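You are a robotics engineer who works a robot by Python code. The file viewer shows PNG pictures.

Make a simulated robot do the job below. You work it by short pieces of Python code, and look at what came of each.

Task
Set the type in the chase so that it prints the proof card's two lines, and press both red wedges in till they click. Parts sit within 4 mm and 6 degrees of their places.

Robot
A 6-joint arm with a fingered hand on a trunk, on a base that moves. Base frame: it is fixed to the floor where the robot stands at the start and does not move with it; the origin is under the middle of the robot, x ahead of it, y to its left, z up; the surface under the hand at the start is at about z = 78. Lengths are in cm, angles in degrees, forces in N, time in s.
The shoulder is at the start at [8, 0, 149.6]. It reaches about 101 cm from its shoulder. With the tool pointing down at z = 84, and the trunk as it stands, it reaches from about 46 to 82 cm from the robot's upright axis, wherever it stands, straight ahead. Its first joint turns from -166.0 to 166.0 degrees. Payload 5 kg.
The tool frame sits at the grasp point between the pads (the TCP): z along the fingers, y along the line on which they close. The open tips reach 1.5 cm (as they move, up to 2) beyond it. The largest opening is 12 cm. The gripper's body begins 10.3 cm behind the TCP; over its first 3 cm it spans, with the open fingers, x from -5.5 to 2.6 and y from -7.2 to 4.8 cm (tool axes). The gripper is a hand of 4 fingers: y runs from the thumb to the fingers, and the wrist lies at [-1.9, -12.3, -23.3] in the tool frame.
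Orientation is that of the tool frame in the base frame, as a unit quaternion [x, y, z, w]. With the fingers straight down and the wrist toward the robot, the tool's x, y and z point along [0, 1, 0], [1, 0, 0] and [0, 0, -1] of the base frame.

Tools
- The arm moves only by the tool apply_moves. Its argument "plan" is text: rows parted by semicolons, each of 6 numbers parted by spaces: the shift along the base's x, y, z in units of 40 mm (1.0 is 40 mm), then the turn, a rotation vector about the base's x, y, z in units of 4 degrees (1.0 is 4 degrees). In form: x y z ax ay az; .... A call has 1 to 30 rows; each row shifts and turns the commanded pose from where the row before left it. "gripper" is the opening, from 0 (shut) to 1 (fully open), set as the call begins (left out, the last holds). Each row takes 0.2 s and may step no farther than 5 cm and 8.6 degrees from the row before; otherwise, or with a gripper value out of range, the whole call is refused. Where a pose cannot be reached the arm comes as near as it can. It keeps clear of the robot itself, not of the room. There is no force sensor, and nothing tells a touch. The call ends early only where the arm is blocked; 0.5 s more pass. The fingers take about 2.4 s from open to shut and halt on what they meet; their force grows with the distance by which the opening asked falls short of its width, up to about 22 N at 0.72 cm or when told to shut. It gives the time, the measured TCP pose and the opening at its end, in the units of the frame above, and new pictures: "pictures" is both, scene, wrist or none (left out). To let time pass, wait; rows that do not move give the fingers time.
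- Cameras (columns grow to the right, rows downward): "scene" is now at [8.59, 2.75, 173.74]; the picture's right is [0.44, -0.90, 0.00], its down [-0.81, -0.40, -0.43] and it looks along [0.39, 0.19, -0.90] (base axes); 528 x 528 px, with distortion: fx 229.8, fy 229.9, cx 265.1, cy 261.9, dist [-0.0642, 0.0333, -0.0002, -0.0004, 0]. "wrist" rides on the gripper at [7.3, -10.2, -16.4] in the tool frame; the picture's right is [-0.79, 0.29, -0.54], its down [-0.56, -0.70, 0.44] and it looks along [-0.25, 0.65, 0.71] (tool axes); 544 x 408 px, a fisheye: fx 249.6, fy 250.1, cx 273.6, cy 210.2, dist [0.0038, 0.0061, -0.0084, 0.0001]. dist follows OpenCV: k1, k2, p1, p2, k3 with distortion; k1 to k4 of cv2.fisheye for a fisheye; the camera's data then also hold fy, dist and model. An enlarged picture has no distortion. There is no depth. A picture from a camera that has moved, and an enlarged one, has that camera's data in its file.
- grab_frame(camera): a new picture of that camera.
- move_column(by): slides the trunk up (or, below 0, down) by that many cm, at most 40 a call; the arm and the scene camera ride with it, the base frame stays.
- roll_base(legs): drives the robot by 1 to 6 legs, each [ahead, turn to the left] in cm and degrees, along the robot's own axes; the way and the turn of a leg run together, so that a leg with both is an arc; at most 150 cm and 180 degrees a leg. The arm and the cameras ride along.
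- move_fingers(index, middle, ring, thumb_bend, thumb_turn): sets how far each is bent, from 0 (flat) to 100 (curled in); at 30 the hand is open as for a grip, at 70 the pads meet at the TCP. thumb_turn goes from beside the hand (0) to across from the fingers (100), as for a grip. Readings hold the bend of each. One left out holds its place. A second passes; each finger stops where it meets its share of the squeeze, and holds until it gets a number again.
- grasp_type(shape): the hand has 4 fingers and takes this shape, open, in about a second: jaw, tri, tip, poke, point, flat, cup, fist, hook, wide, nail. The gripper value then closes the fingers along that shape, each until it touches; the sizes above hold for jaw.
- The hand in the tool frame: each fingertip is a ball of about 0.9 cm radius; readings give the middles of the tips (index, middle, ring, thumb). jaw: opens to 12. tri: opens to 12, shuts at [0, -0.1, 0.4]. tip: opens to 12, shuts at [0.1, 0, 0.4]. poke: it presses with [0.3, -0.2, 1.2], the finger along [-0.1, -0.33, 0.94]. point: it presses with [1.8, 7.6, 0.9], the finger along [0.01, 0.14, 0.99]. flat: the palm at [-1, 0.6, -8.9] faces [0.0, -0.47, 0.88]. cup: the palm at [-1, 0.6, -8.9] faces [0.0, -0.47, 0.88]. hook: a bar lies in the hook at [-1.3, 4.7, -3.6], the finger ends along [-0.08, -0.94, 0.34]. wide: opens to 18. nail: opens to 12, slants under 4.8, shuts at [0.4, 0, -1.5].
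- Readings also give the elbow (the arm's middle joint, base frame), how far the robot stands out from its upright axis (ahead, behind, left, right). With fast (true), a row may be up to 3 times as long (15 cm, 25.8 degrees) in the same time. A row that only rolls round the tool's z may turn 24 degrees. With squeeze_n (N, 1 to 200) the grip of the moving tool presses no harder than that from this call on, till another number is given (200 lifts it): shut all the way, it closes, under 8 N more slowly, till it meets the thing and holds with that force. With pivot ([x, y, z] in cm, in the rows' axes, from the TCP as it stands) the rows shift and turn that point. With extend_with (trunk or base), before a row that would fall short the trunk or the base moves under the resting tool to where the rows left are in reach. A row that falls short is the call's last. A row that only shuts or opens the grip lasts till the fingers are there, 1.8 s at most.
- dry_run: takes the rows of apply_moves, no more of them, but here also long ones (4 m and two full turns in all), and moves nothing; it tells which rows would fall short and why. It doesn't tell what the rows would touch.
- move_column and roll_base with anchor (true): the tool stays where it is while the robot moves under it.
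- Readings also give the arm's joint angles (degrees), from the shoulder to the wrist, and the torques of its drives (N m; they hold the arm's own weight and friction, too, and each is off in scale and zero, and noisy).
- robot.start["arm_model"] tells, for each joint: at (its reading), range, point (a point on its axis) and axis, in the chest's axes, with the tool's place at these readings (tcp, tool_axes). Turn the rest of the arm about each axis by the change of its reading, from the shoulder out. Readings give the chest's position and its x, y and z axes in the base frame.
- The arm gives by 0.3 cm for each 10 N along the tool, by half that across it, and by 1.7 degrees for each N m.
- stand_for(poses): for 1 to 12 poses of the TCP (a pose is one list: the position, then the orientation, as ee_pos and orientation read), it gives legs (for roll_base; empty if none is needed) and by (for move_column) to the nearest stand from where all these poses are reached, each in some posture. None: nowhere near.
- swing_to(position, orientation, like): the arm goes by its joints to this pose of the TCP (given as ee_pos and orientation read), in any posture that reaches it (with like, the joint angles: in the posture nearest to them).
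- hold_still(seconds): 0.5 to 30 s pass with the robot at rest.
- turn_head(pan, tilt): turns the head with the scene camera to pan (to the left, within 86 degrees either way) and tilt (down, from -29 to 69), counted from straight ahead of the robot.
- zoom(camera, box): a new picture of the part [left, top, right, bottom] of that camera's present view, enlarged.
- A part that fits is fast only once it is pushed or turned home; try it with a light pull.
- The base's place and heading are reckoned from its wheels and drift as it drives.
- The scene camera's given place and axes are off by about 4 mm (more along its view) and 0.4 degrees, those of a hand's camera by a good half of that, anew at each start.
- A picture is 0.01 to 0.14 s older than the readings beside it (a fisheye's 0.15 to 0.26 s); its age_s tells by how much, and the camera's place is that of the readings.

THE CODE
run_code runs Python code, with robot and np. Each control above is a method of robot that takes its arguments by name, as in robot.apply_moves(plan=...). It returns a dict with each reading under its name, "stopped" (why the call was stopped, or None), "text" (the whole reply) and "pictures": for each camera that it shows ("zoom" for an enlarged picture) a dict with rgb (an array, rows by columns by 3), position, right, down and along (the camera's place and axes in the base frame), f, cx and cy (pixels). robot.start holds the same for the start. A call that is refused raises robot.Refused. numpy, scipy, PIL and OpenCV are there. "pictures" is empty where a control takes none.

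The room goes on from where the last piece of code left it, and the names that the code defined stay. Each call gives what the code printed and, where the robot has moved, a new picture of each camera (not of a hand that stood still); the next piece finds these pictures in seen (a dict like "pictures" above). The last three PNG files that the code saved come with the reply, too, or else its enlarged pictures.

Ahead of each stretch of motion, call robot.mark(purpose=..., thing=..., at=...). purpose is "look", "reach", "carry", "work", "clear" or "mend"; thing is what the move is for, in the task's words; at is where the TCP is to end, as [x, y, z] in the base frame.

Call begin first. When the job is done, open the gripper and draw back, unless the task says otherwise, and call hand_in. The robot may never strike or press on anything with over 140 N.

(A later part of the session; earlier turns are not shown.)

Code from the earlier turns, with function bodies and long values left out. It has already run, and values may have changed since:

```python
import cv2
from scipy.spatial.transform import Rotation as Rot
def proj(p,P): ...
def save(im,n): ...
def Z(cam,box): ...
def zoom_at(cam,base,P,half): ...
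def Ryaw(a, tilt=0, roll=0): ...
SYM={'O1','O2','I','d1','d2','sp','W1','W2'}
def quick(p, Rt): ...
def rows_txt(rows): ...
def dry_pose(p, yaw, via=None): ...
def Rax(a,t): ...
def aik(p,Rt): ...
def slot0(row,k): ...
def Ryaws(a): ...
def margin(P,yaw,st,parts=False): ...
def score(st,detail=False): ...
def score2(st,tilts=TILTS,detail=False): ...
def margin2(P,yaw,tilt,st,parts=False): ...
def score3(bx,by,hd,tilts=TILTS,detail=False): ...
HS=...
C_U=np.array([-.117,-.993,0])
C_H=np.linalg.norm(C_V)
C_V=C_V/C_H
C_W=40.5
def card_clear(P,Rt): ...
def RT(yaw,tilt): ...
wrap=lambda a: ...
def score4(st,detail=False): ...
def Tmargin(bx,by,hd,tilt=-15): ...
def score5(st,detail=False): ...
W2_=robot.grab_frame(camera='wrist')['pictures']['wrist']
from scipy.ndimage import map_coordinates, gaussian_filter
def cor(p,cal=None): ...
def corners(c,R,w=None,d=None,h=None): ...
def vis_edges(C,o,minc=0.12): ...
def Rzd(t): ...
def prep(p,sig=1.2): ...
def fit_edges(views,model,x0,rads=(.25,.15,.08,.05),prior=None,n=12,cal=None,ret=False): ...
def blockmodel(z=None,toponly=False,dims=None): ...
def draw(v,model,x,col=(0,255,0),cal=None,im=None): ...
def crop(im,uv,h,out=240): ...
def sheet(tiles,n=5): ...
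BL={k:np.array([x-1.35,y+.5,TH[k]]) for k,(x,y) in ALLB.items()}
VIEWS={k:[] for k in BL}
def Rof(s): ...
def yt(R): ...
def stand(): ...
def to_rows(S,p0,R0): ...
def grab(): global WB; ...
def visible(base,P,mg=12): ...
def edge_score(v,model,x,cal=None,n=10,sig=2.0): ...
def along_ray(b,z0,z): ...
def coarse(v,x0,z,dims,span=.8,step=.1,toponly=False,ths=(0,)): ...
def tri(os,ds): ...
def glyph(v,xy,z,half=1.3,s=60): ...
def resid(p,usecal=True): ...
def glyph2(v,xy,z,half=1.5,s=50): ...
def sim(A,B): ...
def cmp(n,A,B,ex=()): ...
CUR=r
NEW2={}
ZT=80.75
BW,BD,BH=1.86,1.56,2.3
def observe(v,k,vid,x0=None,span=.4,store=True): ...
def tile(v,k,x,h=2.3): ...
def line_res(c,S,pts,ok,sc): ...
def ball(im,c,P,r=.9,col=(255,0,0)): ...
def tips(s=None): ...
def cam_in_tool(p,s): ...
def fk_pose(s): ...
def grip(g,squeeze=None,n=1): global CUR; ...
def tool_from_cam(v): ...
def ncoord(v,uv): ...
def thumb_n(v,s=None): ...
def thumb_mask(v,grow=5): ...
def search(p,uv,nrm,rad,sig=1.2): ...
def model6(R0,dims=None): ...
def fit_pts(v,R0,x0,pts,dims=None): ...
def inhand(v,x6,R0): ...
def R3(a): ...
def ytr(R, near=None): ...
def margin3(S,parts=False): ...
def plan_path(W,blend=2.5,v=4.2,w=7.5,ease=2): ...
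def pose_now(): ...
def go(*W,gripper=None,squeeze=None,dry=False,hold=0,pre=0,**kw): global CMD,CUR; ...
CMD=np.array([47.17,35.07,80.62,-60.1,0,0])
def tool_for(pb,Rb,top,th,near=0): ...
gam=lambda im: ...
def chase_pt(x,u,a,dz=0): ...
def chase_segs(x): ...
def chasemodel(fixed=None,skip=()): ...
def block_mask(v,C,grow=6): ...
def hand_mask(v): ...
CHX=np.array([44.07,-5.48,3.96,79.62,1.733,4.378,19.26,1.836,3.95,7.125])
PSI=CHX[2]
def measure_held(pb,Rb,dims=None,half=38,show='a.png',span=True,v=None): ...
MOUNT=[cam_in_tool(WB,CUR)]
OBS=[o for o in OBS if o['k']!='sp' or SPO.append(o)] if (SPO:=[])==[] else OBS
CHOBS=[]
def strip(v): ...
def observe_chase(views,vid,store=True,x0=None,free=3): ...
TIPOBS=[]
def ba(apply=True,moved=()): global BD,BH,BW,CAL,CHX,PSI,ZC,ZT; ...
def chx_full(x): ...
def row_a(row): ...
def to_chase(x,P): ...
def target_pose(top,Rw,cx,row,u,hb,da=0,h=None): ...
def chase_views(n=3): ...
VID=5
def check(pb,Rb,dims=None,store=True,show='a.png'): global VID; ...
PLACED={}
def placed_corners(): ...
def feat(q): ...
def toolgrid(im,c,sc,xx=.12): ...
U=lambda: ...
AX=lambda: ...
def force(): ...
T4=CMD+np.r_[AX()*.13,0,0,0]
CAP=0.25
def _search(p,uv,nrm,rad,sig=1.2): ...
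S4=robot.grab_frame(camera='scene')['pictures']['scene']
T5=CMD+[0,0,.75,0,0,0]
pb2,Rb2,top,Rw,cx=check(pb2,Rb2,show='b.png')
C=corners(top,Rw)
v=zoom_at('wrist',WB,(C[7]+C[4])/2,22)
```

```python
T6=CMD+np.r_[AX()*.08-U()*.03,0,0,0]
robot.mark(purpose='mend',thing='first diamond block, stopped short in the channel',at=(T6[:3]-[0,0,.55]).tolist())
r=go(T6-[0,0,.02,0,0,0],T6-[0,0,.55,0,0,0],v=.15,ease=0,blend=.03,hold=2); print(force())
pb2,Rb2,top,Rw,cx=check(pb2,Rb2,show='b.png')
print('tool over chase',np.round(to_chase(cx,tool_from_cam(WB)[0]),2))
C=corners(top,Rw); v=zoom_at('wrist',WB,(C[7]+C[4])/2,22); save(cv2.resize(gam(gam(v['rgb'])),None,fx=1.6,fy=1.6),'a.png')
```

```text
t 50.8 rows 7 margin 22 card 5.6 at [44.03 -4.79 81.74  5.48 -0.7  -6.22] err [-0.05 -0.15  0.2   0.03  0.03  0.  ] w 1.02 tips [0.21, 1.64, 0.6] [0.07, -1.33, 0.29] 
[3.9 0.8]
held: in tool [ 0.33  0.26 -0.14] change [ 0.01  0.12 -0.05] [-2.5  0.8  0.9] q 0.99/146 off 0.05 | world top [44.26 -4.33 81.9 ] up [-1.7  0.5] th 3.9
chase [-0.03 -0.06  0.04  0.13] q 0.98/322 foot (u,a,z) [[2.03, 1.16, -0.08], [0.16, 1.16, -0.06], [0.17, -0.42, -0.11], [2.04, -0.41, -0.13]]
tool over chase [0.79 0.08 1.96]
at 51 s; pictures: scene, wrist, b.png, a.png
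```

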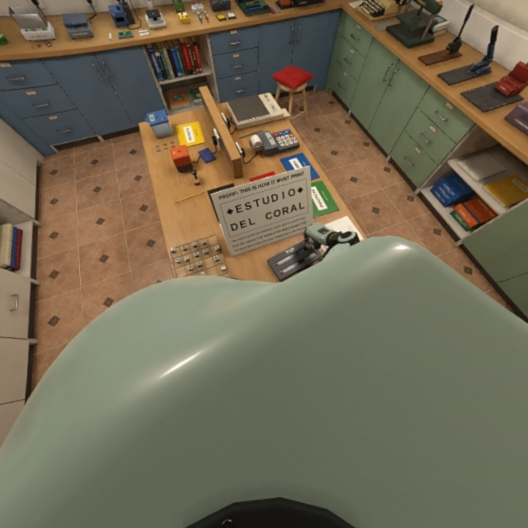

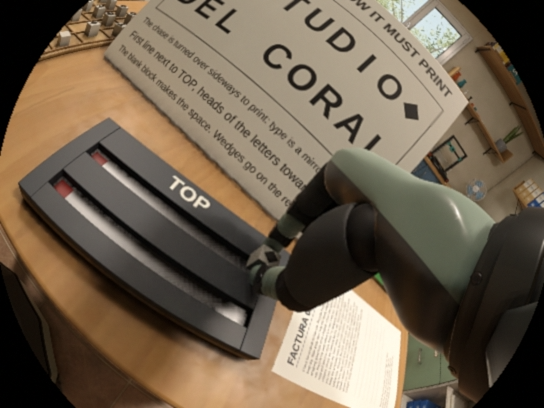

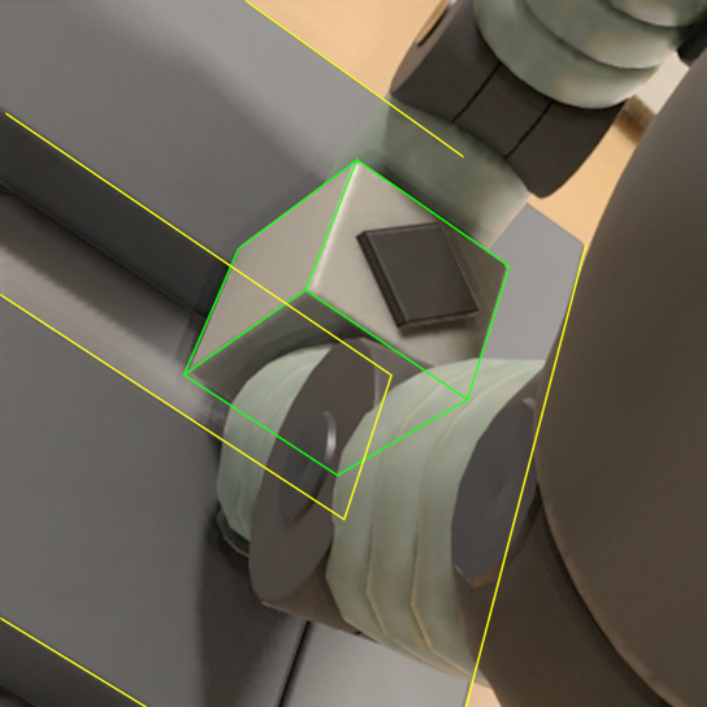

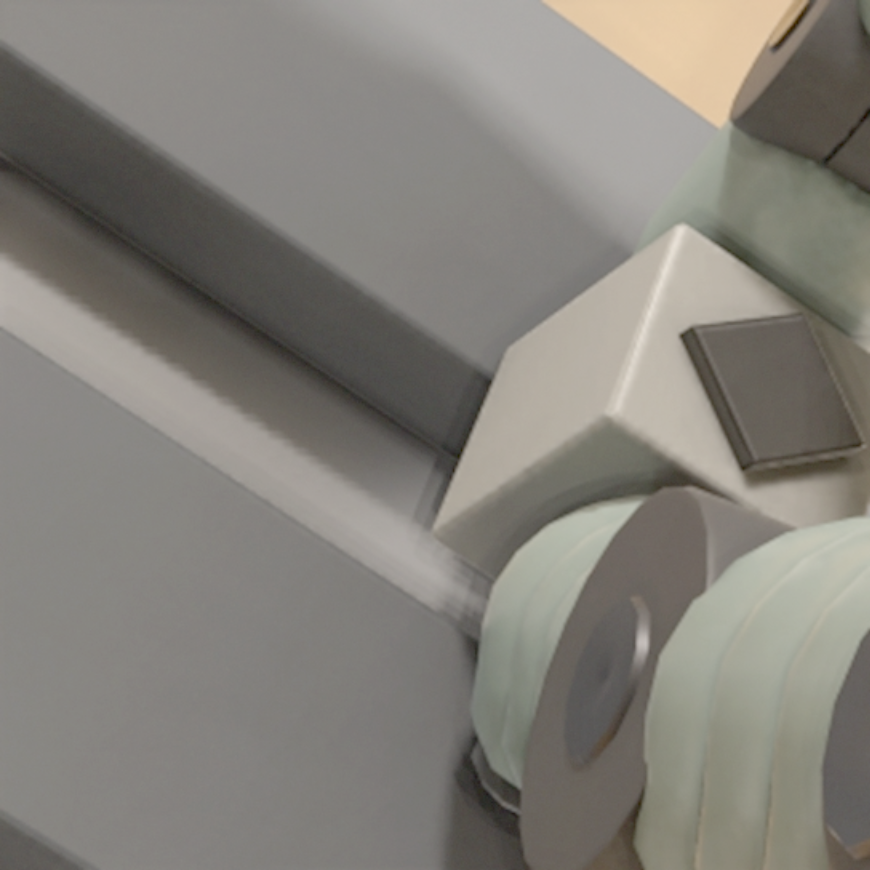

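```python
T7=CMD+np.r_[-AX()*.3-U()*.03,0,0,0]+[0,0,.55,0,0,0]
robot.mark(purpose='mend',thing='first diamond block, stopped short in the channel',at=T7[:3].tolist())
r=go(CMD+[0,0,.5,0,0,0],T7,v=.3,ease=0,blend=.1,hold=2); print(force())
pb2,Rb2,top,Rw,cx=check(pb2,Rb2,show='b.png')
print('tool over chase',np.round(to_chase(cx,tool_from_cam(WB)[0]),2))
```

```text
t 51.9 rows 5 margin 22 card 5.8 at [43.81 -4.55 81.97  5.65 -0.71 -6.05] err [ 0.03  0.14 -0.12  0.19  0.02  0.17] w 1.02 tips [0.21, 1.64, 0.6] [0.07, -1.33, 0.29] 
[-1.8 -3.5]
held: in tool [ 0.32  0.22 -0.  ] change [-0.01 -0.03  0.14] [-2.5 -0.1 -1.8] q 0.97/141 off 0.05 | world top [43.96 -4.27 82.12] up [-4.2  0.4] th 5.6
chase [-0.06 -0.07 -0.02  0.17] q 0.98/339 foot (u,a,z) [[2.14, 0.96, 0.12], [0.27, 1.01, 0.15], [0.22, -0.56, 0.04], [2.09, -0.61, 0.01]]
tool over chase [ 0.88 -0.17  2.27]
at 52 s; pictures: scene, wrist, b.png
```

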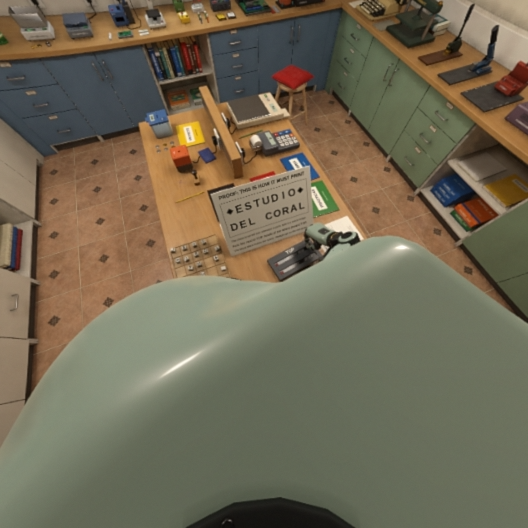

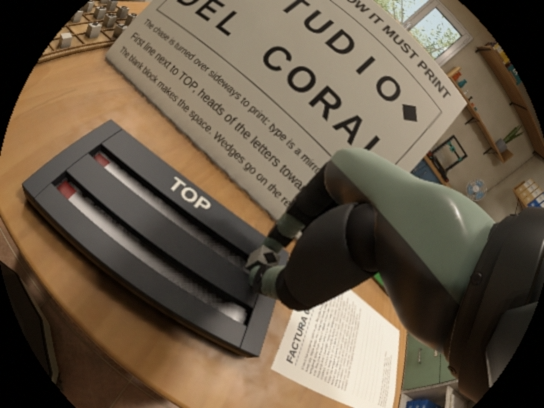

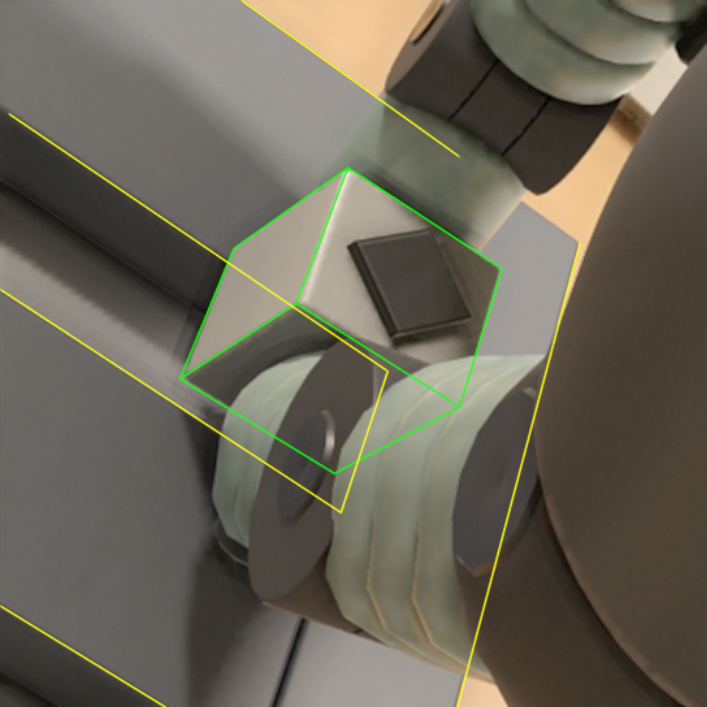

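```python
Ta=target_pose(top,Rw,cx,0,BW/2+.12,.15); Tb=target_pose(top,Rw,cx,0,BW/2+.12,-.3); print(np.round(Ta-CMD,2))
robot.mark(purpose='carry',thing='first diamond block',at=Tb[:3].tolist())
r=go(Ta,Tb,v=.2,w=2.2,ease=0,blend=.04,hold=2); print(force())
pb2,Rb2,top,Rw,cx=check(pb2,Rb2,show='b.png')
print('tool over chase',np.round(to_chase(cx,tool_from_cam(WB)[0]),2))
C=corners(top,Rw); v=zoom_at('wrist',WB,(C[7]+C[4])/2,22); save(cv2.resize(gam(gam(v['rgb'])),None,fx=1.3,fy=1.3),'a.png')
```

```text
[-0.04 -0.15  0.09 -1.61  0.81  4.12]
t 53.4 rows 7 margin 23 card 5.9 at [43.7  -4.68 81.71  4.14  0.16 -2.36] err [-0.04  0.16 -0.02  0.29  0.08 -0.26] w 1.02 tips [0.21, 1.64, 0.6] [0.07, -1.33, 0.29] 
[-0.1 -4.4]
held: in tool [ 0.34  0.21 -0.06] change [ 0.02 -0.02 -0.06] [0.6 0.1 0.2] q 0.99/140 off 0.03 | world top [44.04 -4.27 81.69] up [ 0.5 -0.2] th 4.0
chase [0.05 0.11 0.1  0.07] q 0.98/323 foot (u,a,z) [[1.98, 0.77, -0.25], [0.11, 0.76, -0.26], [0.11, -0.81, -0.25], [1.98, -0.81, -0.24]]
tool over chase [ 0.69 -0.21  1.9 ]
at 53 s; pictures: scene, wrist, b.png, a.png
```

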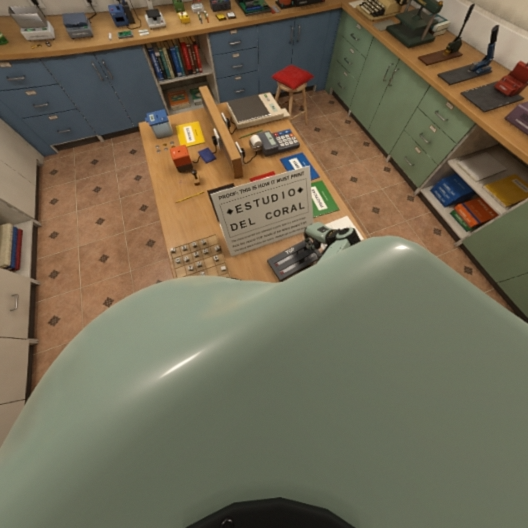

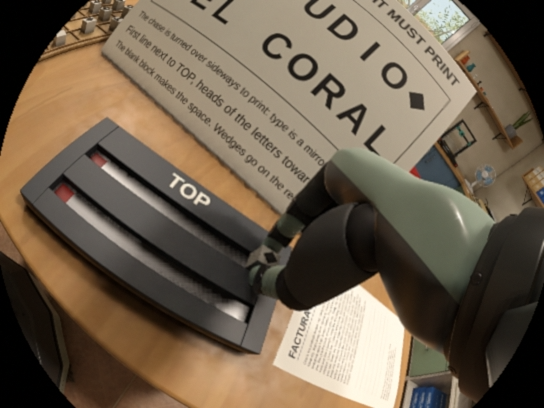

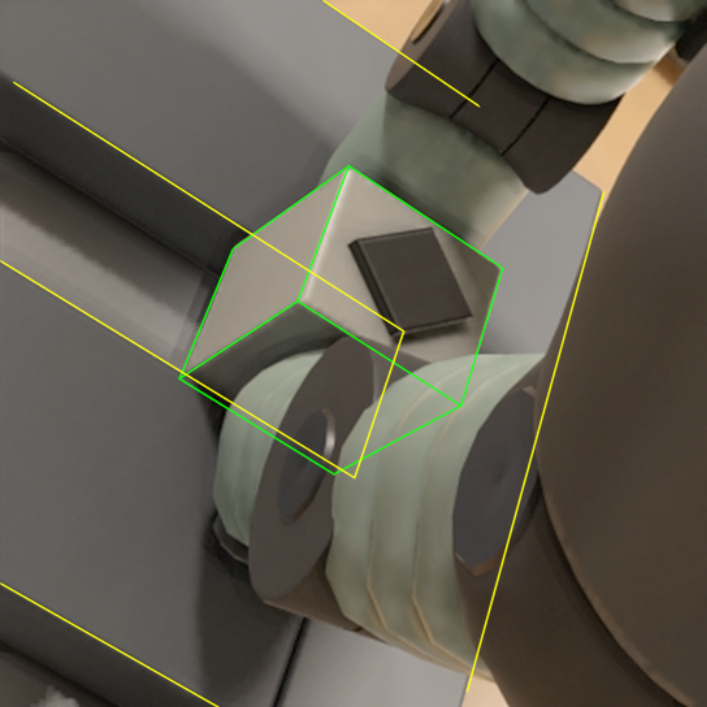

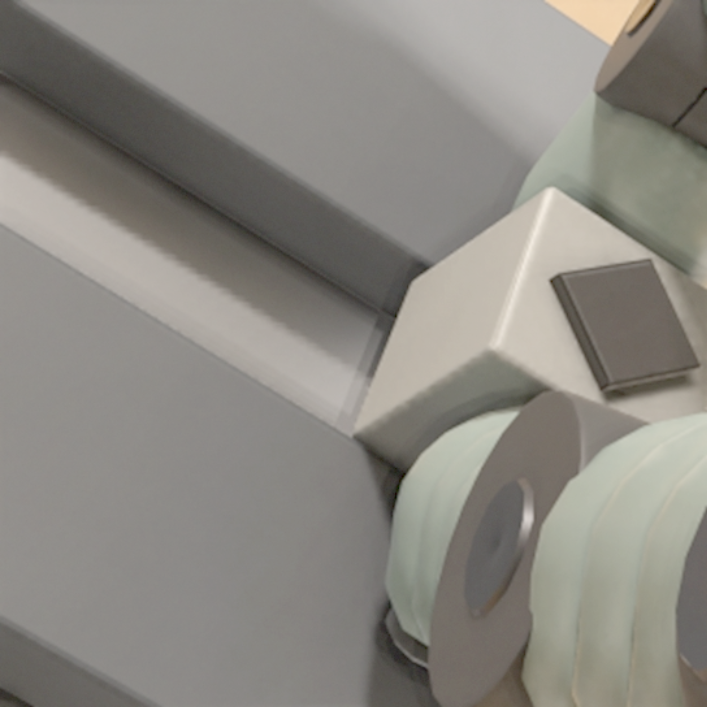

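```python
robot.mark(purpose='clear',thing='first diamond block',at=(CMD[:3]+[0,0,2.6]).tolist())
r=grip(0.19)
r=go(CMD+[0,0,2.6,0,0,0],v=1.3,ease=1,hold=2)
grab(); MOUNT.append(cam_in_tool(WB,CUR))
PLACED['d2']=(0,1.05)
v=zoom_at('wrist',WB,chase_pt(CHX,1,0,1.8),42); c=cor(v); im=gam(v['rgb']); P,R=tool_from_cam(v)
for i in (0,3): ball(im,c,P+R@np.array(CUR['fingertips'][i]))
save(cv2.resize(im,None,fx=1.6,fy=1.6),'a.png'); TV=v
print(np.mean([m[0] for m in MOUNT],0),np.std([m[0] for m in MOUNT],0),np.mean([m[1] for m in MOUNT],0),np.std([m[1] for m in MOUNT],0),len(MOUNT))
```

```text
t 54.9 at [43.69 -4.67 81.74  3.98  0.16 -2.36] w 2.41 tips [0.06, 2.12, 0.52] [-0.09, -2.29, 0.35] 
t 56.1 rows 5 margin 25 card 6.3 at [43.68 -4.83 84.23  3.98  0.16 -2.36] err [-0.06  0.01 -0.1   0.13  0.08 -0.26] w 2.31 tips [0.06, 2.12, 0.52] [0.0, -2.28, 0.25] 
[  7.25372727 -10.13945455 -16.49745455] [0.0759319  0.08662077 0.07496831] [-34.79454545  48.01090909 140.62727273] [0.16875823 0.10974802 0.1195515 ] 11
at 56 s; pictures: scene, wrist, a.png
```

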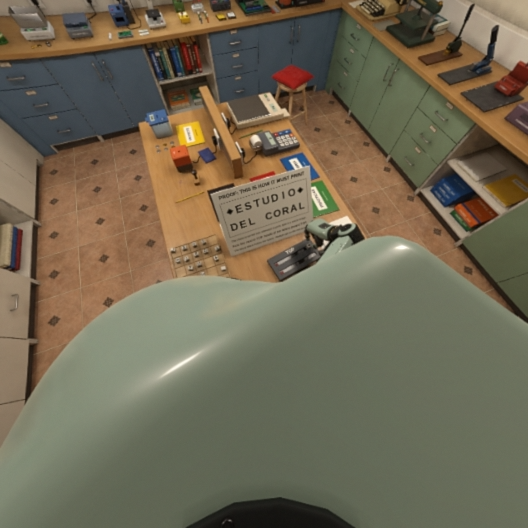

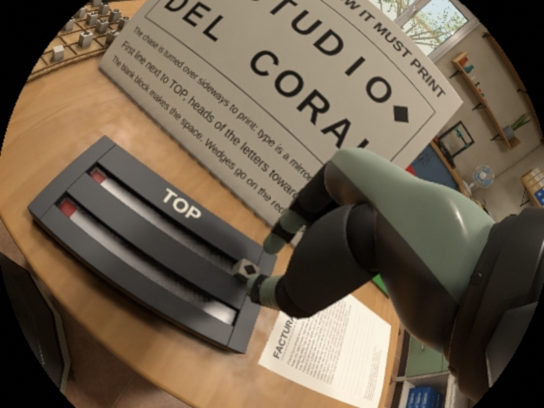

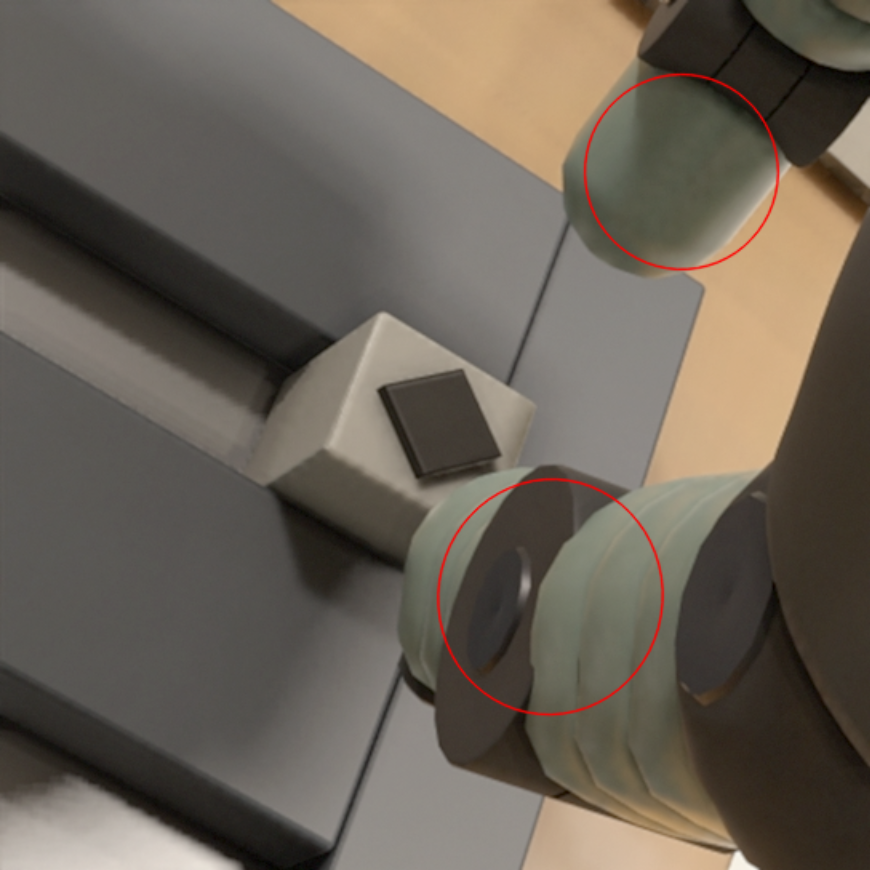

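```python
P_CT=np.array([7.245,-10.17,-16.49]); R_CT=Rot.from_rotvec(np.radians([-34.80,48.04,140.61])).as_matrix()
P,R=tool_from_cam(TV)
TIPOBS[:]=[dict(cam=strip(TV),uv=np.array([660,180.5])/1.6,P=P+R@np.array(CUR['fingertips'][0]))]*2
cv_=chase_views()
for v in cv_:
    for C in placed_corners(): v['_mask']|=block_mask(v,C,10)
cx,q=observe_chase(cv_,VID,free=4); VID+=1
# keep the adjustment light: only three of the chase views
CHOBS[:]=[o for o in CHOBS if o['vid'] in (0,3,VID-2,VID-1)]
ba()
cx=chx_full(observe_chase(cv_,0,free=4,store=False)[0])
def seated_model(cx,row):
    def m(x,c,sel):
        C=corners(chase_pt(cx,x[0],row_a(row)+x[1],x[2]),Rzd(cx[2]+x[3]),h=x[2])
        if sel is None: sel=[e for e in vis_edges(C,c['position']) if e[0]<4]
        return C[np.array(sel)],sel
    return m
TV['_mask']=thumb_mask(TV)
x,q=fit_edges([TV],seated_model(cx,0),[1.05,0,1.3,0],rads=(.2,.1,.06,.04)); print(np.round(x,2),q)
save(cv2.resize(gam(draw(TV,seated_model(cx,0),x)),None,fx=1.3,fy=1.3),'a.png')
for k in BL: print(k,np.round(BL[k],2),end='; ')
```

```text
cal [ 0.001 -0.127 -0.14   0.173  0.035 -0.118] sd [0.05 0.05 0.1  0.07 0.07 0.08] ZT 80.86+-0.10 dims [1.869 1.572 2.212] views 6
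chase [44.115 -5.433  4.111 79.902  1.745  4.385 19.247  1.831  3.946  7.138] sd [0.06 0.05 0.09 0.09] view noise rms [0.022 0.054 0.021 0.059 0.03  0.033]
[ 1.07 -0.08  1.24  0.25] (np.float64(0.9841269841269841), 63)
L1 [ 69.82  52.19 -24.32]; O1 [ 68.37  42.45 -90.18]; O2 [ 67.65  38.01 -83.35]; A [ 63.91  51.74 -96.8 ]; U [62.84 48.08 14.69]; S [ 57.79  47.79 -21.52]; I [52.2  48.24 17.24]; C [  52.45   43.97 -101.86]; E1 [ 47.85  53.53 108.8 ]; E2 [ 47.46  49.83 198.99]; D1 [ 47.92  40.64 157.71]; d2 [ 47.23  35.23 -60.01]; L2 [ 42.26  54.35 115.2 ]; R [43.18 49.52 54.07]; D2 [ 43.09  45.36 169.82]; W1 [46.8  45.27 -9.87]; W2 [ 40.65  37.05 -76.01]; T [ 61.62  33.64 187.24]; d1 [57.18 35.83 88.15]; sp [ 51.24  35.11 -13.74]; B [68.6  47.17 -5.53]; F [63.03 43.27 -5.77]; G [62.62 38.87 -5.81]; M [57.85 43.75 -5.63]; P [53.49 53.   -5.22];
at 56 s; pictures: a.png
```

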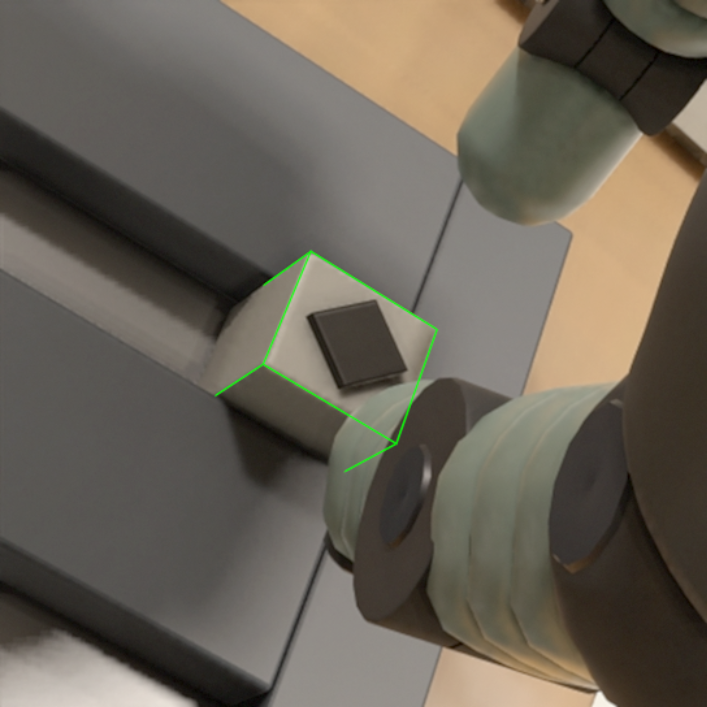

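```python
DEPTH=.97; PLACED['d2']=(0,1.07); GONE={'d2'}
CMD[:3]+=[-.06,.05,-.08]
C_BL=np.array([55.6,29.5,78.2])
HS[:14]=[[0,2.15,.55,.95],[.2,2.7,-.6,1.2],[.3,3.2,-2,1.1],[.45,3.8,-3.4,1.25],[.6,4.4,-4.7,1.2],[.8,4,-7,1.3],[.9,3.5,-9.3,1.5],
 [0,-2.3,.6,1.0],[0,-2.85,-.5,1.15],[.1,-3.5,-1.7,1.35],[.1,-4,-3.3,1.4],[.1,-4.6,-5,1.8],[.1,-4.9,-8,2.1],[0,-4.8,-11,2.4]]
PIN=np.array([.14,0,.58])  # middle of the pinch in the tool frame
GD=.43                     # pinch depth under the block's top
def pick_pose(k,yaw,tilt,lat=0,b=None,zt=None,offy=.08):
    b=BL[k] if b is None else b; R=R3([yaw,tilt,0])[0]; xl=R3([yaw,0,0])[0][:,0]
    return np.r_[np.array([b[0],b[1],(zt or ZT)-GD])+lat*xl-R@(PIN+[0,offy,0]),yaw,tilt,0]
def room(k,pose,extra=0):
    R=R3(pose[3:])[0]; H=HS.copy(); H[:3,1]+=extra; H[7:10,1]-=extra; X=pose[:3]+H[:,:3]@R.T; out=(9,None)
    for j,b in BL.items():
        if j==k or j in GONE: continue
        L=(X-[b[0],b[1],ZT+.1-1.15])@Rzd(b[2]); d=np.linalg.norm(np.maximum(np.abs(L)-[BD/2,BW/2,1.15],0),axis=1)-H[:,3]
        if d.min()<out[0]: out=(round(d.min(),2),j)
    return out
def U_of(i): return 1.05+1.89*i
PLAN=[('E1',0,1,0),('S',0,2,0),('T',0,3,0),('U',0,4,0),('D1',0,5,-90),('I',0,6,0),('O1',0,7,0),('d1',0,8,0),('D2',1,0,-90),('E2',1,1,-90),('L1',1,2,0),('sp',1,3,0),('C',1,4,0),('O2',1,5,0),('R',1,6,0),('A',1,7,0),('L2',1,8,0),('W1',0,9,0),('W2',1,9,0)]
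G_save=set(GONE)
for k,row,i,off in PLAN:
    print(k,end=': ')
    for fl in ((0,180) if k in SYM else (0,)):
        yaw=float(wrap(BL[k][2]+off+fl)) if k!='T' else BL[k][2]-180
        if abs(yaw)>130: continue
        best=[]
        for tilt in (0,-10,10,-20,20):
            p=pick_pose(k,yaw,tilt); pl=np.r_[chase_pt(CHX,U_of(i),row_a(row),2),PSI+off,tilt,0]
            S=np.array([p,p+[0,0,4.5,0,0,0],pl,pl+[0,0,3.5,0,0,0]]); m=margin3(S)
            best.append('%d:%.0f/%.0f c%.1f'%(tilt,m[:2].min(),m[2:].min(),card_clear(S[:,:3],R3(S[:,3:])).min()))
        print('yaw %.0f'%yaw,best,'room',[room(k,pick_pose(k,yaw,0,l),.15 if off else 0) for l in (0,-.3,.3)],end='\n     ')
    print(); GONE.add(k)
GONE=G_save
```

```text
E1: yaw 109 ['0:13/29 c5.5', '-10:18/40 c5.5', '10:9/16 c5.5', '-20:25/39 c5.5', '20:6/2 c5.5'] room [(np.float64(-0.08), 'E2'), (np.float64(0.19), 'E2'), (np.float64(-0.38), 'E2')]
     
S: yaw -22 ['0:48/35 c5.8', '-10:41/40 c5.8', '10:38/22 c5.8', '-20:36/38 c5.8', '20:31/7 c5.8'] room [(np.float64(0.92), 'U'), (np.float64(0.8), 'I'), (np.float64(0.76), 'U')]
     
T: yaw 7 ['0:41/38 c-0.4', '-10:38/39 c1.6', '10:44/27 c-1.9', '-20:35/36 c2.7', '20:35/13 c-1.6'] room [(np.float64(0.91), 'd1'), (np.float64(1.2), 'd1'), (np.float64(0.63), 'd1')]
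     
U: yaw 15 ['0:39/38 c6.4', '-10:37/38 c6.4', '10:41/32 c6.4', '-20:37/35 c6.4', '20:36/18 c6.4'] room [(np.float64(1.04), 'A'), (np.float64(1.32), 'A'), (np.float64(0.75), 'A')]
     
D1: yaw 68 ['0:23/42 c8.4', '-10:30/35 c8.0', '10:17/34 c8.4', '-20:16/29 c5.0', '20:12/28 c7.3'] room [(np.float64(0.71), 'W1'), (np.float64(0.99), 'W1'), (np.float64(0.43), 'W1')]
     
I: yaw 17 ['0:24/38 c7.0', '-10:22/35 c7.0', '10:29/32 c7.0', '-20:21/30 c7.0', '20:34/27 c7.0'] room [(np.float64(0.96), 'W1'), (np.float64(0.88), 'W1'), (np.float64(0.81), 'E2')]
     
O1: yaw -90 ['0:-2/37 c7.3', '-10:-15/33 c7.3', '10:9/32 c7.3', '-20:-30/28 c7.3', '20:17/27 c7.3'] room [(np.float64(-0.11), 'B'), (np.float64(-0.09), 'B'), (np.float64(-0.14), 'B')]
     yaw 90 ['0:-11/37 c-3.5', '-10:2/33 c-1.0', '10:-26/32 c-1.9', '-20:13/28 c1.9', '20:-42/27 c1.3'] room [(np.float64(-0.32), 'O2'), (np.float64(-0.26), 'O2'), (np.float64(-0.3), 'O2')]
     
d1: yaw 88 ['0:17/35 c1.7', '-10:21/31 c2.0', '10:5/32 c-0.3', '-20:27/25 c2.1', '20:-10/27 c-3.7'] room [(np.float64(3.25), 'M'), (np.float64(3.1), 'G'), (np.float64(3.27), 'M')]
     yaw -92 ['0:16/35 c2.1', '-10:11/31 c1.6', '10:22/32 c2.5', '-20:9/25 c1.3', '20:30/27 c2.8'] room [(np.float64(2.51), 'M'), (np.float64(2.53), 'M'), (np.float64(2.5), 'M')]
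     
D2: yaw 80 ['0:19/44 c10.7', '-10:19/43 c10.2', '10:13/38 c10.8', '-20:4/34 c7.1', '20:8/33 c10.7'] room [(np.float64(-0.51), 'R'), (np.float64(-0.41), 'R'), (np.float64(-0.49), 'R')]
     
E2: yaw 109 ['0:10/42 c11.1', '-10:15/42 c10.5', '10:6/36 c10.7', '-20:21/36 c7.4', '20:4/32 c9.4'] room [(np.float64(0.21), 'W1'), (np.float64(0.46), 'W1'), (np.float64(-0.02), 'W1')]
     
L1: yaw -24 ['0:24/35 c9.6', '-10:15/35 c9.6', '10:30/26 c9.6', '-20:4/33 c9.6', '20:28/12 c9.6'] room [(np.float64(1.24), 'A'), (np.float64(1.04), 'A'), (np.float64(1.46), 'A')]
     
sp: yaw -14 ['0:16/34 c4.9', '-10:19/34 c5.0', '10:17/29 c4.6', '-20:24/32 c5.0', '20:19/17 c4.1'] room [(np.float64(4.93), 'W2'), (np.float64(4.9), 'W2'), (np.float64(4.98), 'W2')]
     
C: yaw -102 ['0:4/34 c10.3', '-10:0/33 c10.3', '10:9/28 c10.3', '-20:-2/31 c10.1', '20:15/23 c10.2'] room [(np.float64(3.56), 'P'), (np.float64(3.52), 'P'), (np.float64(3.33), 'M')]
     
O2: yaw -83 ['0:8/34 c4.4', '-10:-5/32 c4.7', '10:19/28 c4.1', '-20:-20/29 c5.2', '20:27/23 c3.9'] room [(np.float64(2.59), 'F'), (np.float64(2.34), 'F'), (np.float64(2.86), 'F')]
     yaw 97 ['0:-16/34 c-5.6', '-10:-3/32 c-3.0', '10:-30/28 c-1.9', '-20:7/29 c-1.6', '20:-46/23 c-2.7'] room [(np.float64(2.75), 'G'), (np.float64(3.04), 'F'), (np.float64(2.45), 'G')]
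     
R: yaw 54 ['0:11/33 c10.9', '-10:-2/31 c10.9', '10:25/28 c10.9', '-20:-15/27 c10.9', '20:24/23 c10.9'] room [(np.float64(1.54), 'L2'), (np.float64(1.8), 'L2'), (np.float64(1.28), 'L2')]
     
A: yaw -97 ['0:-2/32 c11.3', '-10:-14/29 c11.3', '10:7/28 c11.2', '-20:-28/25 c11.3', '20:13/23 c11.2'] room [(np.float64(3.2), 'B'), (np.float64(3.5), 'B'), (np.float64(2.91), 'B')]
     
L2: yaw 115 ['0:9/31 c11.6', '-10:15/27 c11.6', '10:5/28 c11.6', '-20:21/22 c11.6', '20:1/23 c11.6'] room [(np.float64(4.28), 'W1'), (np.float64(4.28), 'W1'), (np.float64(4.29), 'W1')]
     
W1: yaw -10 ['0:-1/33 c8.0', '-10:6/28 c8.0', '10:-5/32 c8.0', '-20:15/22 c8.0', '20:-5/27 c7.9'] room [(np.float64(6.22), 'M'), (np.float64(6.24), 'M'), (np.float64(6.2), 'M')]
     
W2: yaw -76 ['0:8/29 c11.9', '-10:10/25 c11.9', '10:-9/28 c11.9', '-20:3/19 c11.9', '20:-23/23 c11.9'] room [(9, None), (9, None), (9, None)]
     yaw 104 ['0:0/29 c11.9', '-10:4/25 c11.9', '10:-4/28 c11.9', '-20:9/19 c11.9', '20:-6/23 c8.1'] room [(9, None), (9, None), (9, None)]
at 56 s; pictures: none, as the robot has not moved
```

```python
def face(v,b,z,s=160,h=1.05):
    c=cor(v); g=(np.arange(int(2*h*s))+.5)/s-h; A,Bq=np.meshgrid(-g,-g,indexing='ij'); L=np.stack([A,Bq,0*A],-1)@Rzd(b[2]).T+[b[0],b[1],z]
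    uv=proj(c,L).astype(np.float32); return cv2.remap(v['rgb'],uv[...,0],uv[...,1],cv2.INTER_CUBIC)
fs=[face(VIEWS['S'][0],BL['S'],ZT+.13)[:,::-1],face(NEW2['S'],BL['S'],ZT+.13)[:,::-1]]
# the card's S, seen square on
S5=robot.grab_frame(camera='scene')['pictures']['scene']
zc_=Z('scene',[228,195,262,229])
g=np.linspace(0,1,336); Pc=C_BL+np.multiply.outer(24.5-g*8,C_V)[:,None,:]+np.multiply.outer(6+g*8,C_U)[None,:,:]
uv=proj(zc_,Pc).astype(np.float32); cs=cv2.remap(zc_['rgb'],uv[...,0],uv[...,1],cv2.INTER_CUBIC)
save(np.hstack([np.ascontiguousarray(f) for f in fs]+[np.ascontiguousarray(fs[1][::-1,::-1]),cs]),'a.png')
```

```text
at 56 s; pictures: a.png
```

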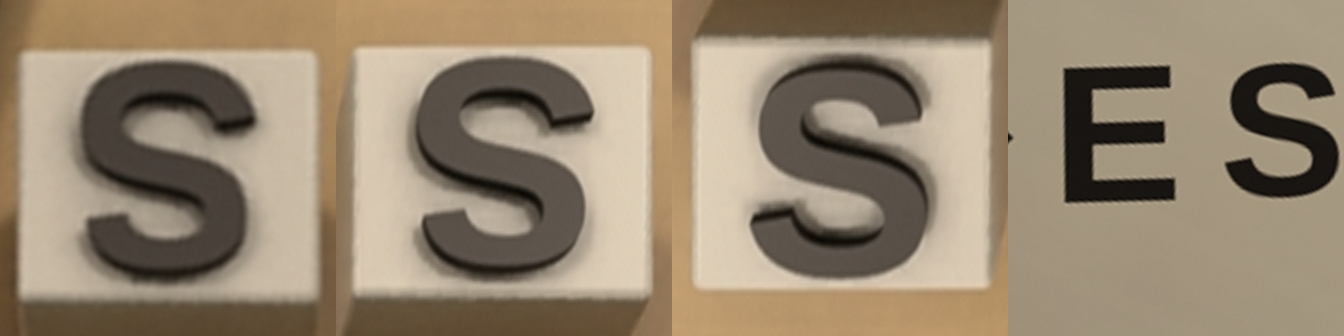

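```python
BL['S'][2]+=180
for o in OBS:
    if o['k']=='S': o['k']='S_old'
TOPZ={}
def localise(k,n=5,show=True):
    """offset of this view against the known blocks, then block k itself"""
    grab(); MOUNT.append(cam_in_tool(WB,CUR)); P,R=tool_from_cam(WB); vs=[]
    cand=[j for j in BL if j not in GONE and j[0]!='W' and j!='sp' and j not in UNSURE and visible(WB,[*BL[j][:2],80],30)]
    cand.sort(key=lambda j:np.linalg.norm(proj(WB,np.array([*BL[j][:2],80.]))-[235,235]))
    for j in cand:
        v=zoom_at('wrist',WB,[*BL[j][:2],80],35); v['_mask']=hand_mask2(v); uv=np.round(proj(cor(v),np.array([*BL[j][:2],ZT]))).astype(int)
        if not(0<=uv[0]<544 and 0<=uv[1]<544) or v['_mask'][uv[1],uv[0]]: continue
        v['blk']=j; vs.append(v)
        if len(vs)>=n: break
    def m(x,c,sel):
        b=BL[c['blk']]; q=P+Rzd(x[3])@(np.array([b[0],b[1],ZT])-P)+x[:3]; C=corners(q,Rzd(b[2]+x[3]))
        if sel is None: sel=vis_edges(C,c['position'])
        return C[np.array(sel)],sel
    if len(vs)>=2: off,q=fit_edges(vs,m,np.zeros(4),rads=(.22,.14,.08,.05),prior=lambda x:np.array([x[2]*.15,x[3]*.1]))
    else: off,q=np.zeros(4),(0,0)
    zt=TOPZ.get(k,ZT); dims=DIMS.get(k); v=zoom_at('wrist',WB,[*BL[k][:2],80],35); v['_mask']=hand_mask2(v)
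    x0=BL[k]+[off[0],off[1],0]; x=coarse(v,x0,zt+off[2],dims,span=.32 if k in UNSURE else .16,step=.08,ths=(-6,0,6) if k in UNSURE else (0,))
    mm=blockmodel(zt+off[2],False,dims); x,q2=fit_edges([v],mm,x,rads=(.14,.08,.05))
    b=np.r_[x[:2]-off[:2],x[2]-off[3]]; Pt=P-off[:3]
    print('view off',np.round(off,2),'q %.2f/%d'%q,[v_['blk'] for v_ in vs],'|',k,np.round(b,2),'moved',np.round(b-BL[k],2),'q %.2f/%d'%q2,'| tool-cmd',np.round(Pt-CMD[:3],2),'%.1f'%(ytr(R,CMD[3])[0]-off[3]-CMD[3]))
    if show: save(cv2.resize(gam(draw(v,mm,x)),None,fx=1.,fy=1.),'p.png')
    return b,Pt-CMD[:3],q2
def hand_mask2(v):
    P,R=tool_from_cam(v); ti=np.array(CUR['fingertips'][0]); c=cor(v); m=thumb_mask(v).astype(np.uint8)
    for X,r in ((ti,1.0),(ti+[.1,.5,-1.1],1.3),(ti+[.2,1,-2.5],1.3),(ti+[.4,1.6,-4],1.5),(ti+[.5,2.2,-6],1.6)):
        Q=P+R@X; dz=(Q-c['position'])@c['along']; cv2.circle(m,tuple(np.round(proj(c,Q)).astype(int)),int(c['f']*r/dz),1,-1)
    return m>0
UNSURE=set(); DIMS={}
ZTR=85.0
def route(a,b,z):
    """via points between a and b that keep clear of the card's corner"""
    lo,hi=(a,b) if a[1]<b[1] else (b,a)
    if lo[1]<25<hi[1]:
        xx=lo[0]+(hi[0]-lo[0])*(31-lo[1])/(hi[1]-lo[1])
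        if xx>48.5:
            p=np.array([48.5,32.,z]) if hi[1]>37 or hi[0]<55 else np.array([49.5,34.5,z]); f=np.linalg.norm(p[:2]-a[:2]); f/=f+np.linalg.norm(p[:2]-b[:2])
            return [np.r_[p,a[3:]+(b[3:]-a[3:])*f]]
    return []
def travel(dest,z,vert=1.2,**kw):
    """up, across and down to dest in one flowing path"""
    a=CMD.copy(); a[2]=max(z,a[2]); b=dest.copy(); b[2]=max(z,b[2]+.01); W=[]; bl=[]
    if a[2]-CMD[2]>.3: W.append(a); bl.append((max(.2,min(2.,a[2]-max(CMD[2],z-2.))),3.))
    for p in route(a if W else CMD,b,z): W.append(p); bl.append((7,7))
    W.append(b); bl.append((3.,max(.01,min(b[2]-dest[2],vert+.6)))); W.append(dest)
    return go(*W,blend=bl,**kw)
def approach(k,yaw,tilt,lat=0,gripper=None,dry=False):
    global PICK
    PICK=dict(k=k,dyaw=yaw-BL[k][2],tilt=tilt,lat=lat); H=pick_pose(k,yaw,tilt,lat,zt=ZT); H[2]+=2.15
    if not dry: robot.mark(purpose='reach',thing=NAME[k],at=H[:3].tolist())
    return travel(H,ZTR,hold=2,gripper=gripper,dry=dry)
NAME={k:'type block '+k[0] for k in BL}; NAME.update(d1='second diamond block',sp='blank block',W1='first red wedge',W2='second red wedge')
S=approach('T',BL['T'][2]-180,-16,dry=True); print(np.round(S,1))
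```

```text
rows 16 margin 14 card 2.2 every row is in reach
[[ 43.9  -3.6  84.9   3.9  -0.3  -2.1]
 [ 44.3  -0.4  85.    4.1  -1.3  -1.9]
 [ 44.9   3.7  85.    4.4  -2.6  -1.8]
 [ 45.5   7.8  85.    4.7  -3.9  -1.6]
 [ 46.1  11.9  85.    5.   -5.1  -1.4]
 [ 46.8  16.   85.    5.2  -6.4  -1.2]
 [ 47.4  20.1  85.    5.5  -7.7  -1.1]
 [ 48.   24.2  85.    5.8  -9.   -0.9]
 [ 48.6  28.3  85.    6.  -10.3  -0.7]
 [ 50.2  32.   85.    6.4 -11.8  -0.5]
 [ 53.7  34.   85.    6.7 -13.5  -0.3]
 [ 57.8  33.9  85.    7.  -14.8  -0.2]
 [ 61.   33.7  84.4   7.2 -15.8  -0. ]
 [ 61.5  33.7  83.2   7.2 -16.    0. ]]
at 56 s; pictures: scene, wrist
```

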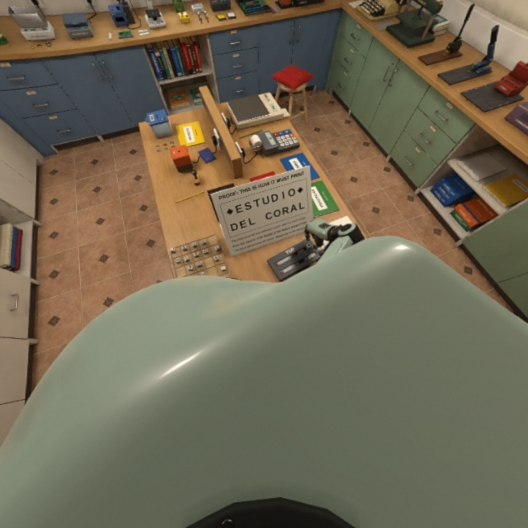

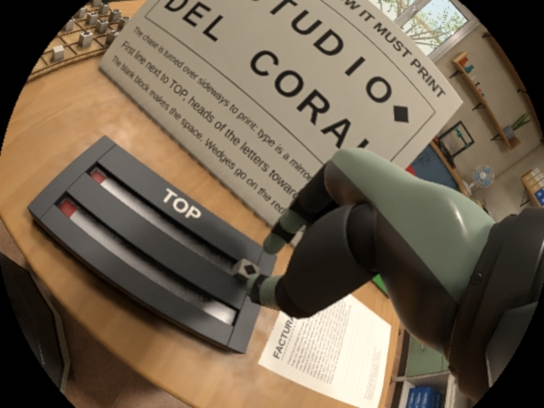

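```python
def card_outline(v,c):
    im=v['rgb'].copy(); t=np.linspace(0,1,30)[:,None]; Cc=[C_BL,C_BL+C_U*C_W,C_BL+C_U*C_W+C_V*C_H,C_BL+C_V*C_H]
    for a,b in zip(Cc,Cc[1:]+Cc[:1]):
        X=a+t*(b-a); ok=(X-c['position'])@c['along']>1; cv2.polylines(im,[np.round(proj(c,X[ok])).astype(np.int32)],False,(255,0,0),1)
    return im
v=Z('scene',[195,160,325,290]); a=card_outline(v,v); v=Z('wrist',[60,0,260,200]); b=card_outline(v,cor(v)); c=card_outline(W2_,cor(W2_))
save(np.hstack([cv2.resize(a,(544,544)),b,np.vstack([c,np.zeros((136,544,3),np.uint8)])]),'a.png')
```

```text
at 56 s; pictures: a.png
```

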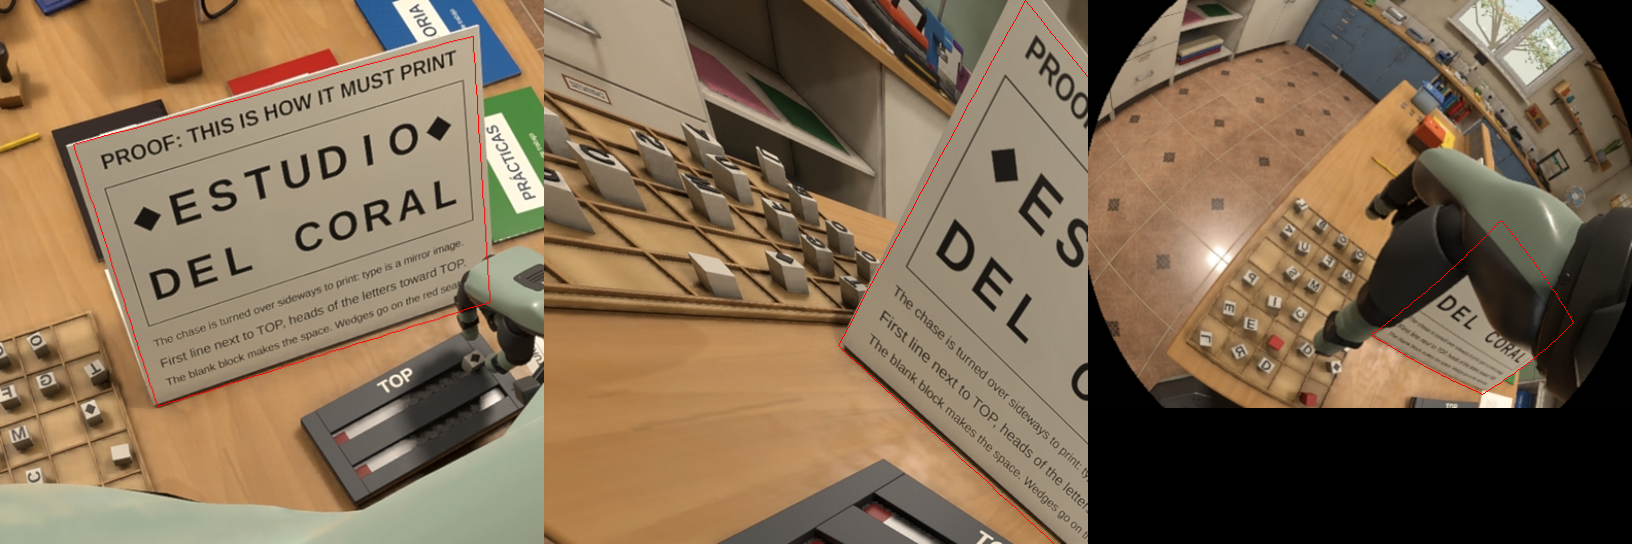

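```python
def route(a,b,z):
    lo,hi=(a,b) if a[1]<b[1] else (b,a)
    if lo[1]<25<hi[1]:
        xx=lo[0]+(hi[0]-lo[0])*(31-lo[1])/(hi[1]-lo[1])
        if xx>48.5:
            p=np.array([48.5,32.,z]) if hi[1]>40 or hi[0]<55 else np.array([49.,36.5,z]); f=np.linalg.norm(p[:2]-a[:2]); f/=f+np.linalg.norm(p[:2]-b[:2])
            return [np.r_[p,a[3:]+(b[3:]-a[3:])*f]]
    return []
r=approach('T',BL['T'][2]-180,-18)
b,dv,q=localise('T')
```

```text
t 59.6 rows 17 margin 9 card 2.4 at [ 61.68  33.67  83.15   7.43 -17.7   -0.24] err [ 0.14 -0.   -0.02  0.19  0.3  -0.24] w 2.31 tips [0.06, 2.12, 0.52] [0.0, -2.28, 0.25] 
view off [-0.01  0.06 -0.07 -0.03] q 0.71/449 ['G', 'T', 'O2', 'd1', 'F'] | T [ 61.65  33.62 187.17] moved [ 0.03 -0.02 -0.07] q 0.79/98 | tool-cmd [ 0.14 -0.03  0.08] 0.2
at 60 s; pictures: scene, wrist, p.png
```

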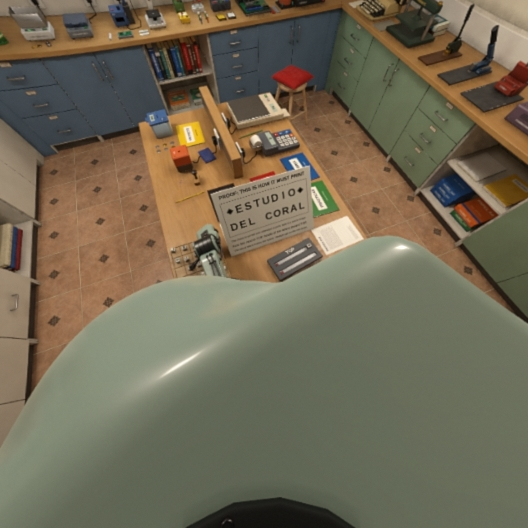

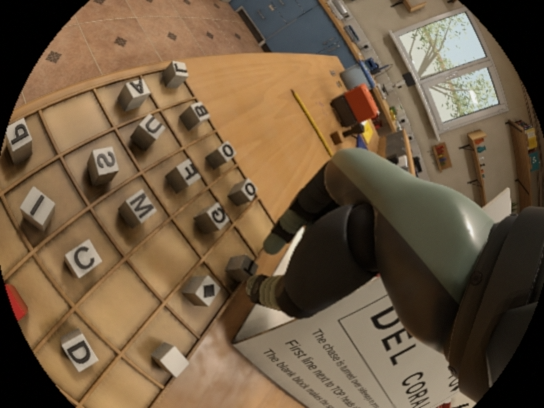

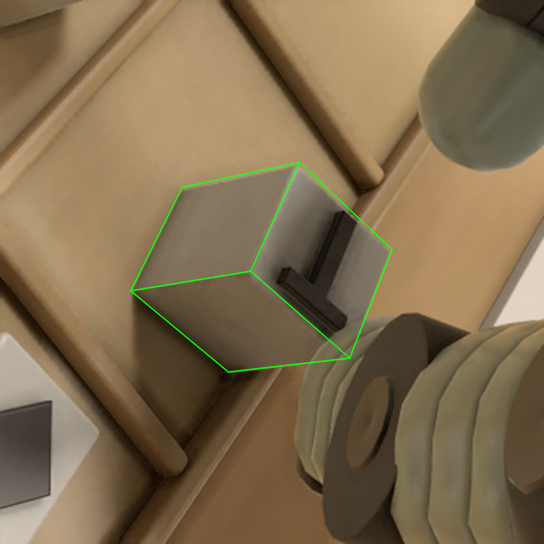

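```python
ZF=ZT-BH
def floormodel(free_dims=False):
    def m(x,c,sel):
        C=corners([x[0],x[1],ZF+x[3]],Rzd(x[2]),*((x[4],x[5]) if len(x)>4 else (None,None)),h=x[3])
        if sel is None: sel=vis_edges(C,c['position'])
        return C[np.array(sel)],sel
    return m
v=zoom_at('wrist',WB,[*BL['sp'][:2],79.6],35); best=None
for h in (1.6,1.8,2.0,2.2):
    x=coarse(v,BL['sp'],ZF+h,(BW,BD,h),span=.48,step=.08); x,q=fit_edges([v],floormodel(),[*x,h],rads=(.14,.08,.05)); print(h,np.round(x,2),q)
    if best is None or q[0]*q[1]>best[0]: best=(q[0]*q[1],x)
xs=best[1]; save(draw(v,floormodel(),xs),'b.png')
def grasp(b,dv,squeeze=6):
    k=PICK['k']; BL[k]=b; yaw=b[2]+PICK['dyaw']; G=pick_pose(k,yaw,PICK['tilt'],PICK['lat'],zt=TOPZ.get(k,ZT)); G[:3]-=dv*[1,1,.7]
    robot.mark(purpose='reach',thing=NAME[k],at=G[:3].tolist())
    mid=G.copy(); mid[2]=CMD[2]-.45
    go(mid,G,v=1.1,ease=0,blend=.2); grip(0,squeeze)
    R=R3(G[3:])[0]; GONE.add(k)
    return R.T@(np.array([b[0],b[1],TOPZ.get(k,ZT)])-(G[:3]+dv)),R.T@Rzd(b[2])
pb,Rb=grasp(b,dv)
grab(); pb2,Rb2,top,Rw,hv=measure_held(pb,Rb)
```

```text
1.6 [ 51.26  34.88 -13.93   1.7 ] (np.float64(0.8703703703703703), 108)
1.8 [ 51.26  34.88 -13.92   1.7 ] (np.float64(0.8703703703703703), 108)
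2.0 [ 51.26  34.88 -13.93   1.7 ] (np.float64(0.8703703703703703), 108)
2.2 [ 51.26  34.88 -13.93   1.7 ] (np.float64(0.8703703703703703), 108)
t 60.7 rows 3 margin 36 card 2.5 at [ 61.45  33.67  80.96   7.43 -17.7   -0.24] err [ 0.02 -0.01 -0.01  0.26  0.3  -0.24] w 2.31 tips [0.06, 2.12, 0.52] [0.0, -2.28, 0.25] 
t 62.0 at [ 61.53  33.9   80.94   7.32 -17.72  -0.42] w 1.28 tips [0.22, 1.25, 0.56] [-0.04, -1.82, 0.26] 
held: in tool [-0.02 -0.21  0.03] change [-0.03 -0.29 -0.16] [-2.3 -0.2 -1.4] q 0.95/139 off -0.09 | world top [61.32 33.71 80.86] up [-2.  -0.3] th -170.4
at 62 s; pictures: scene, wrist, b.png, a.png
```

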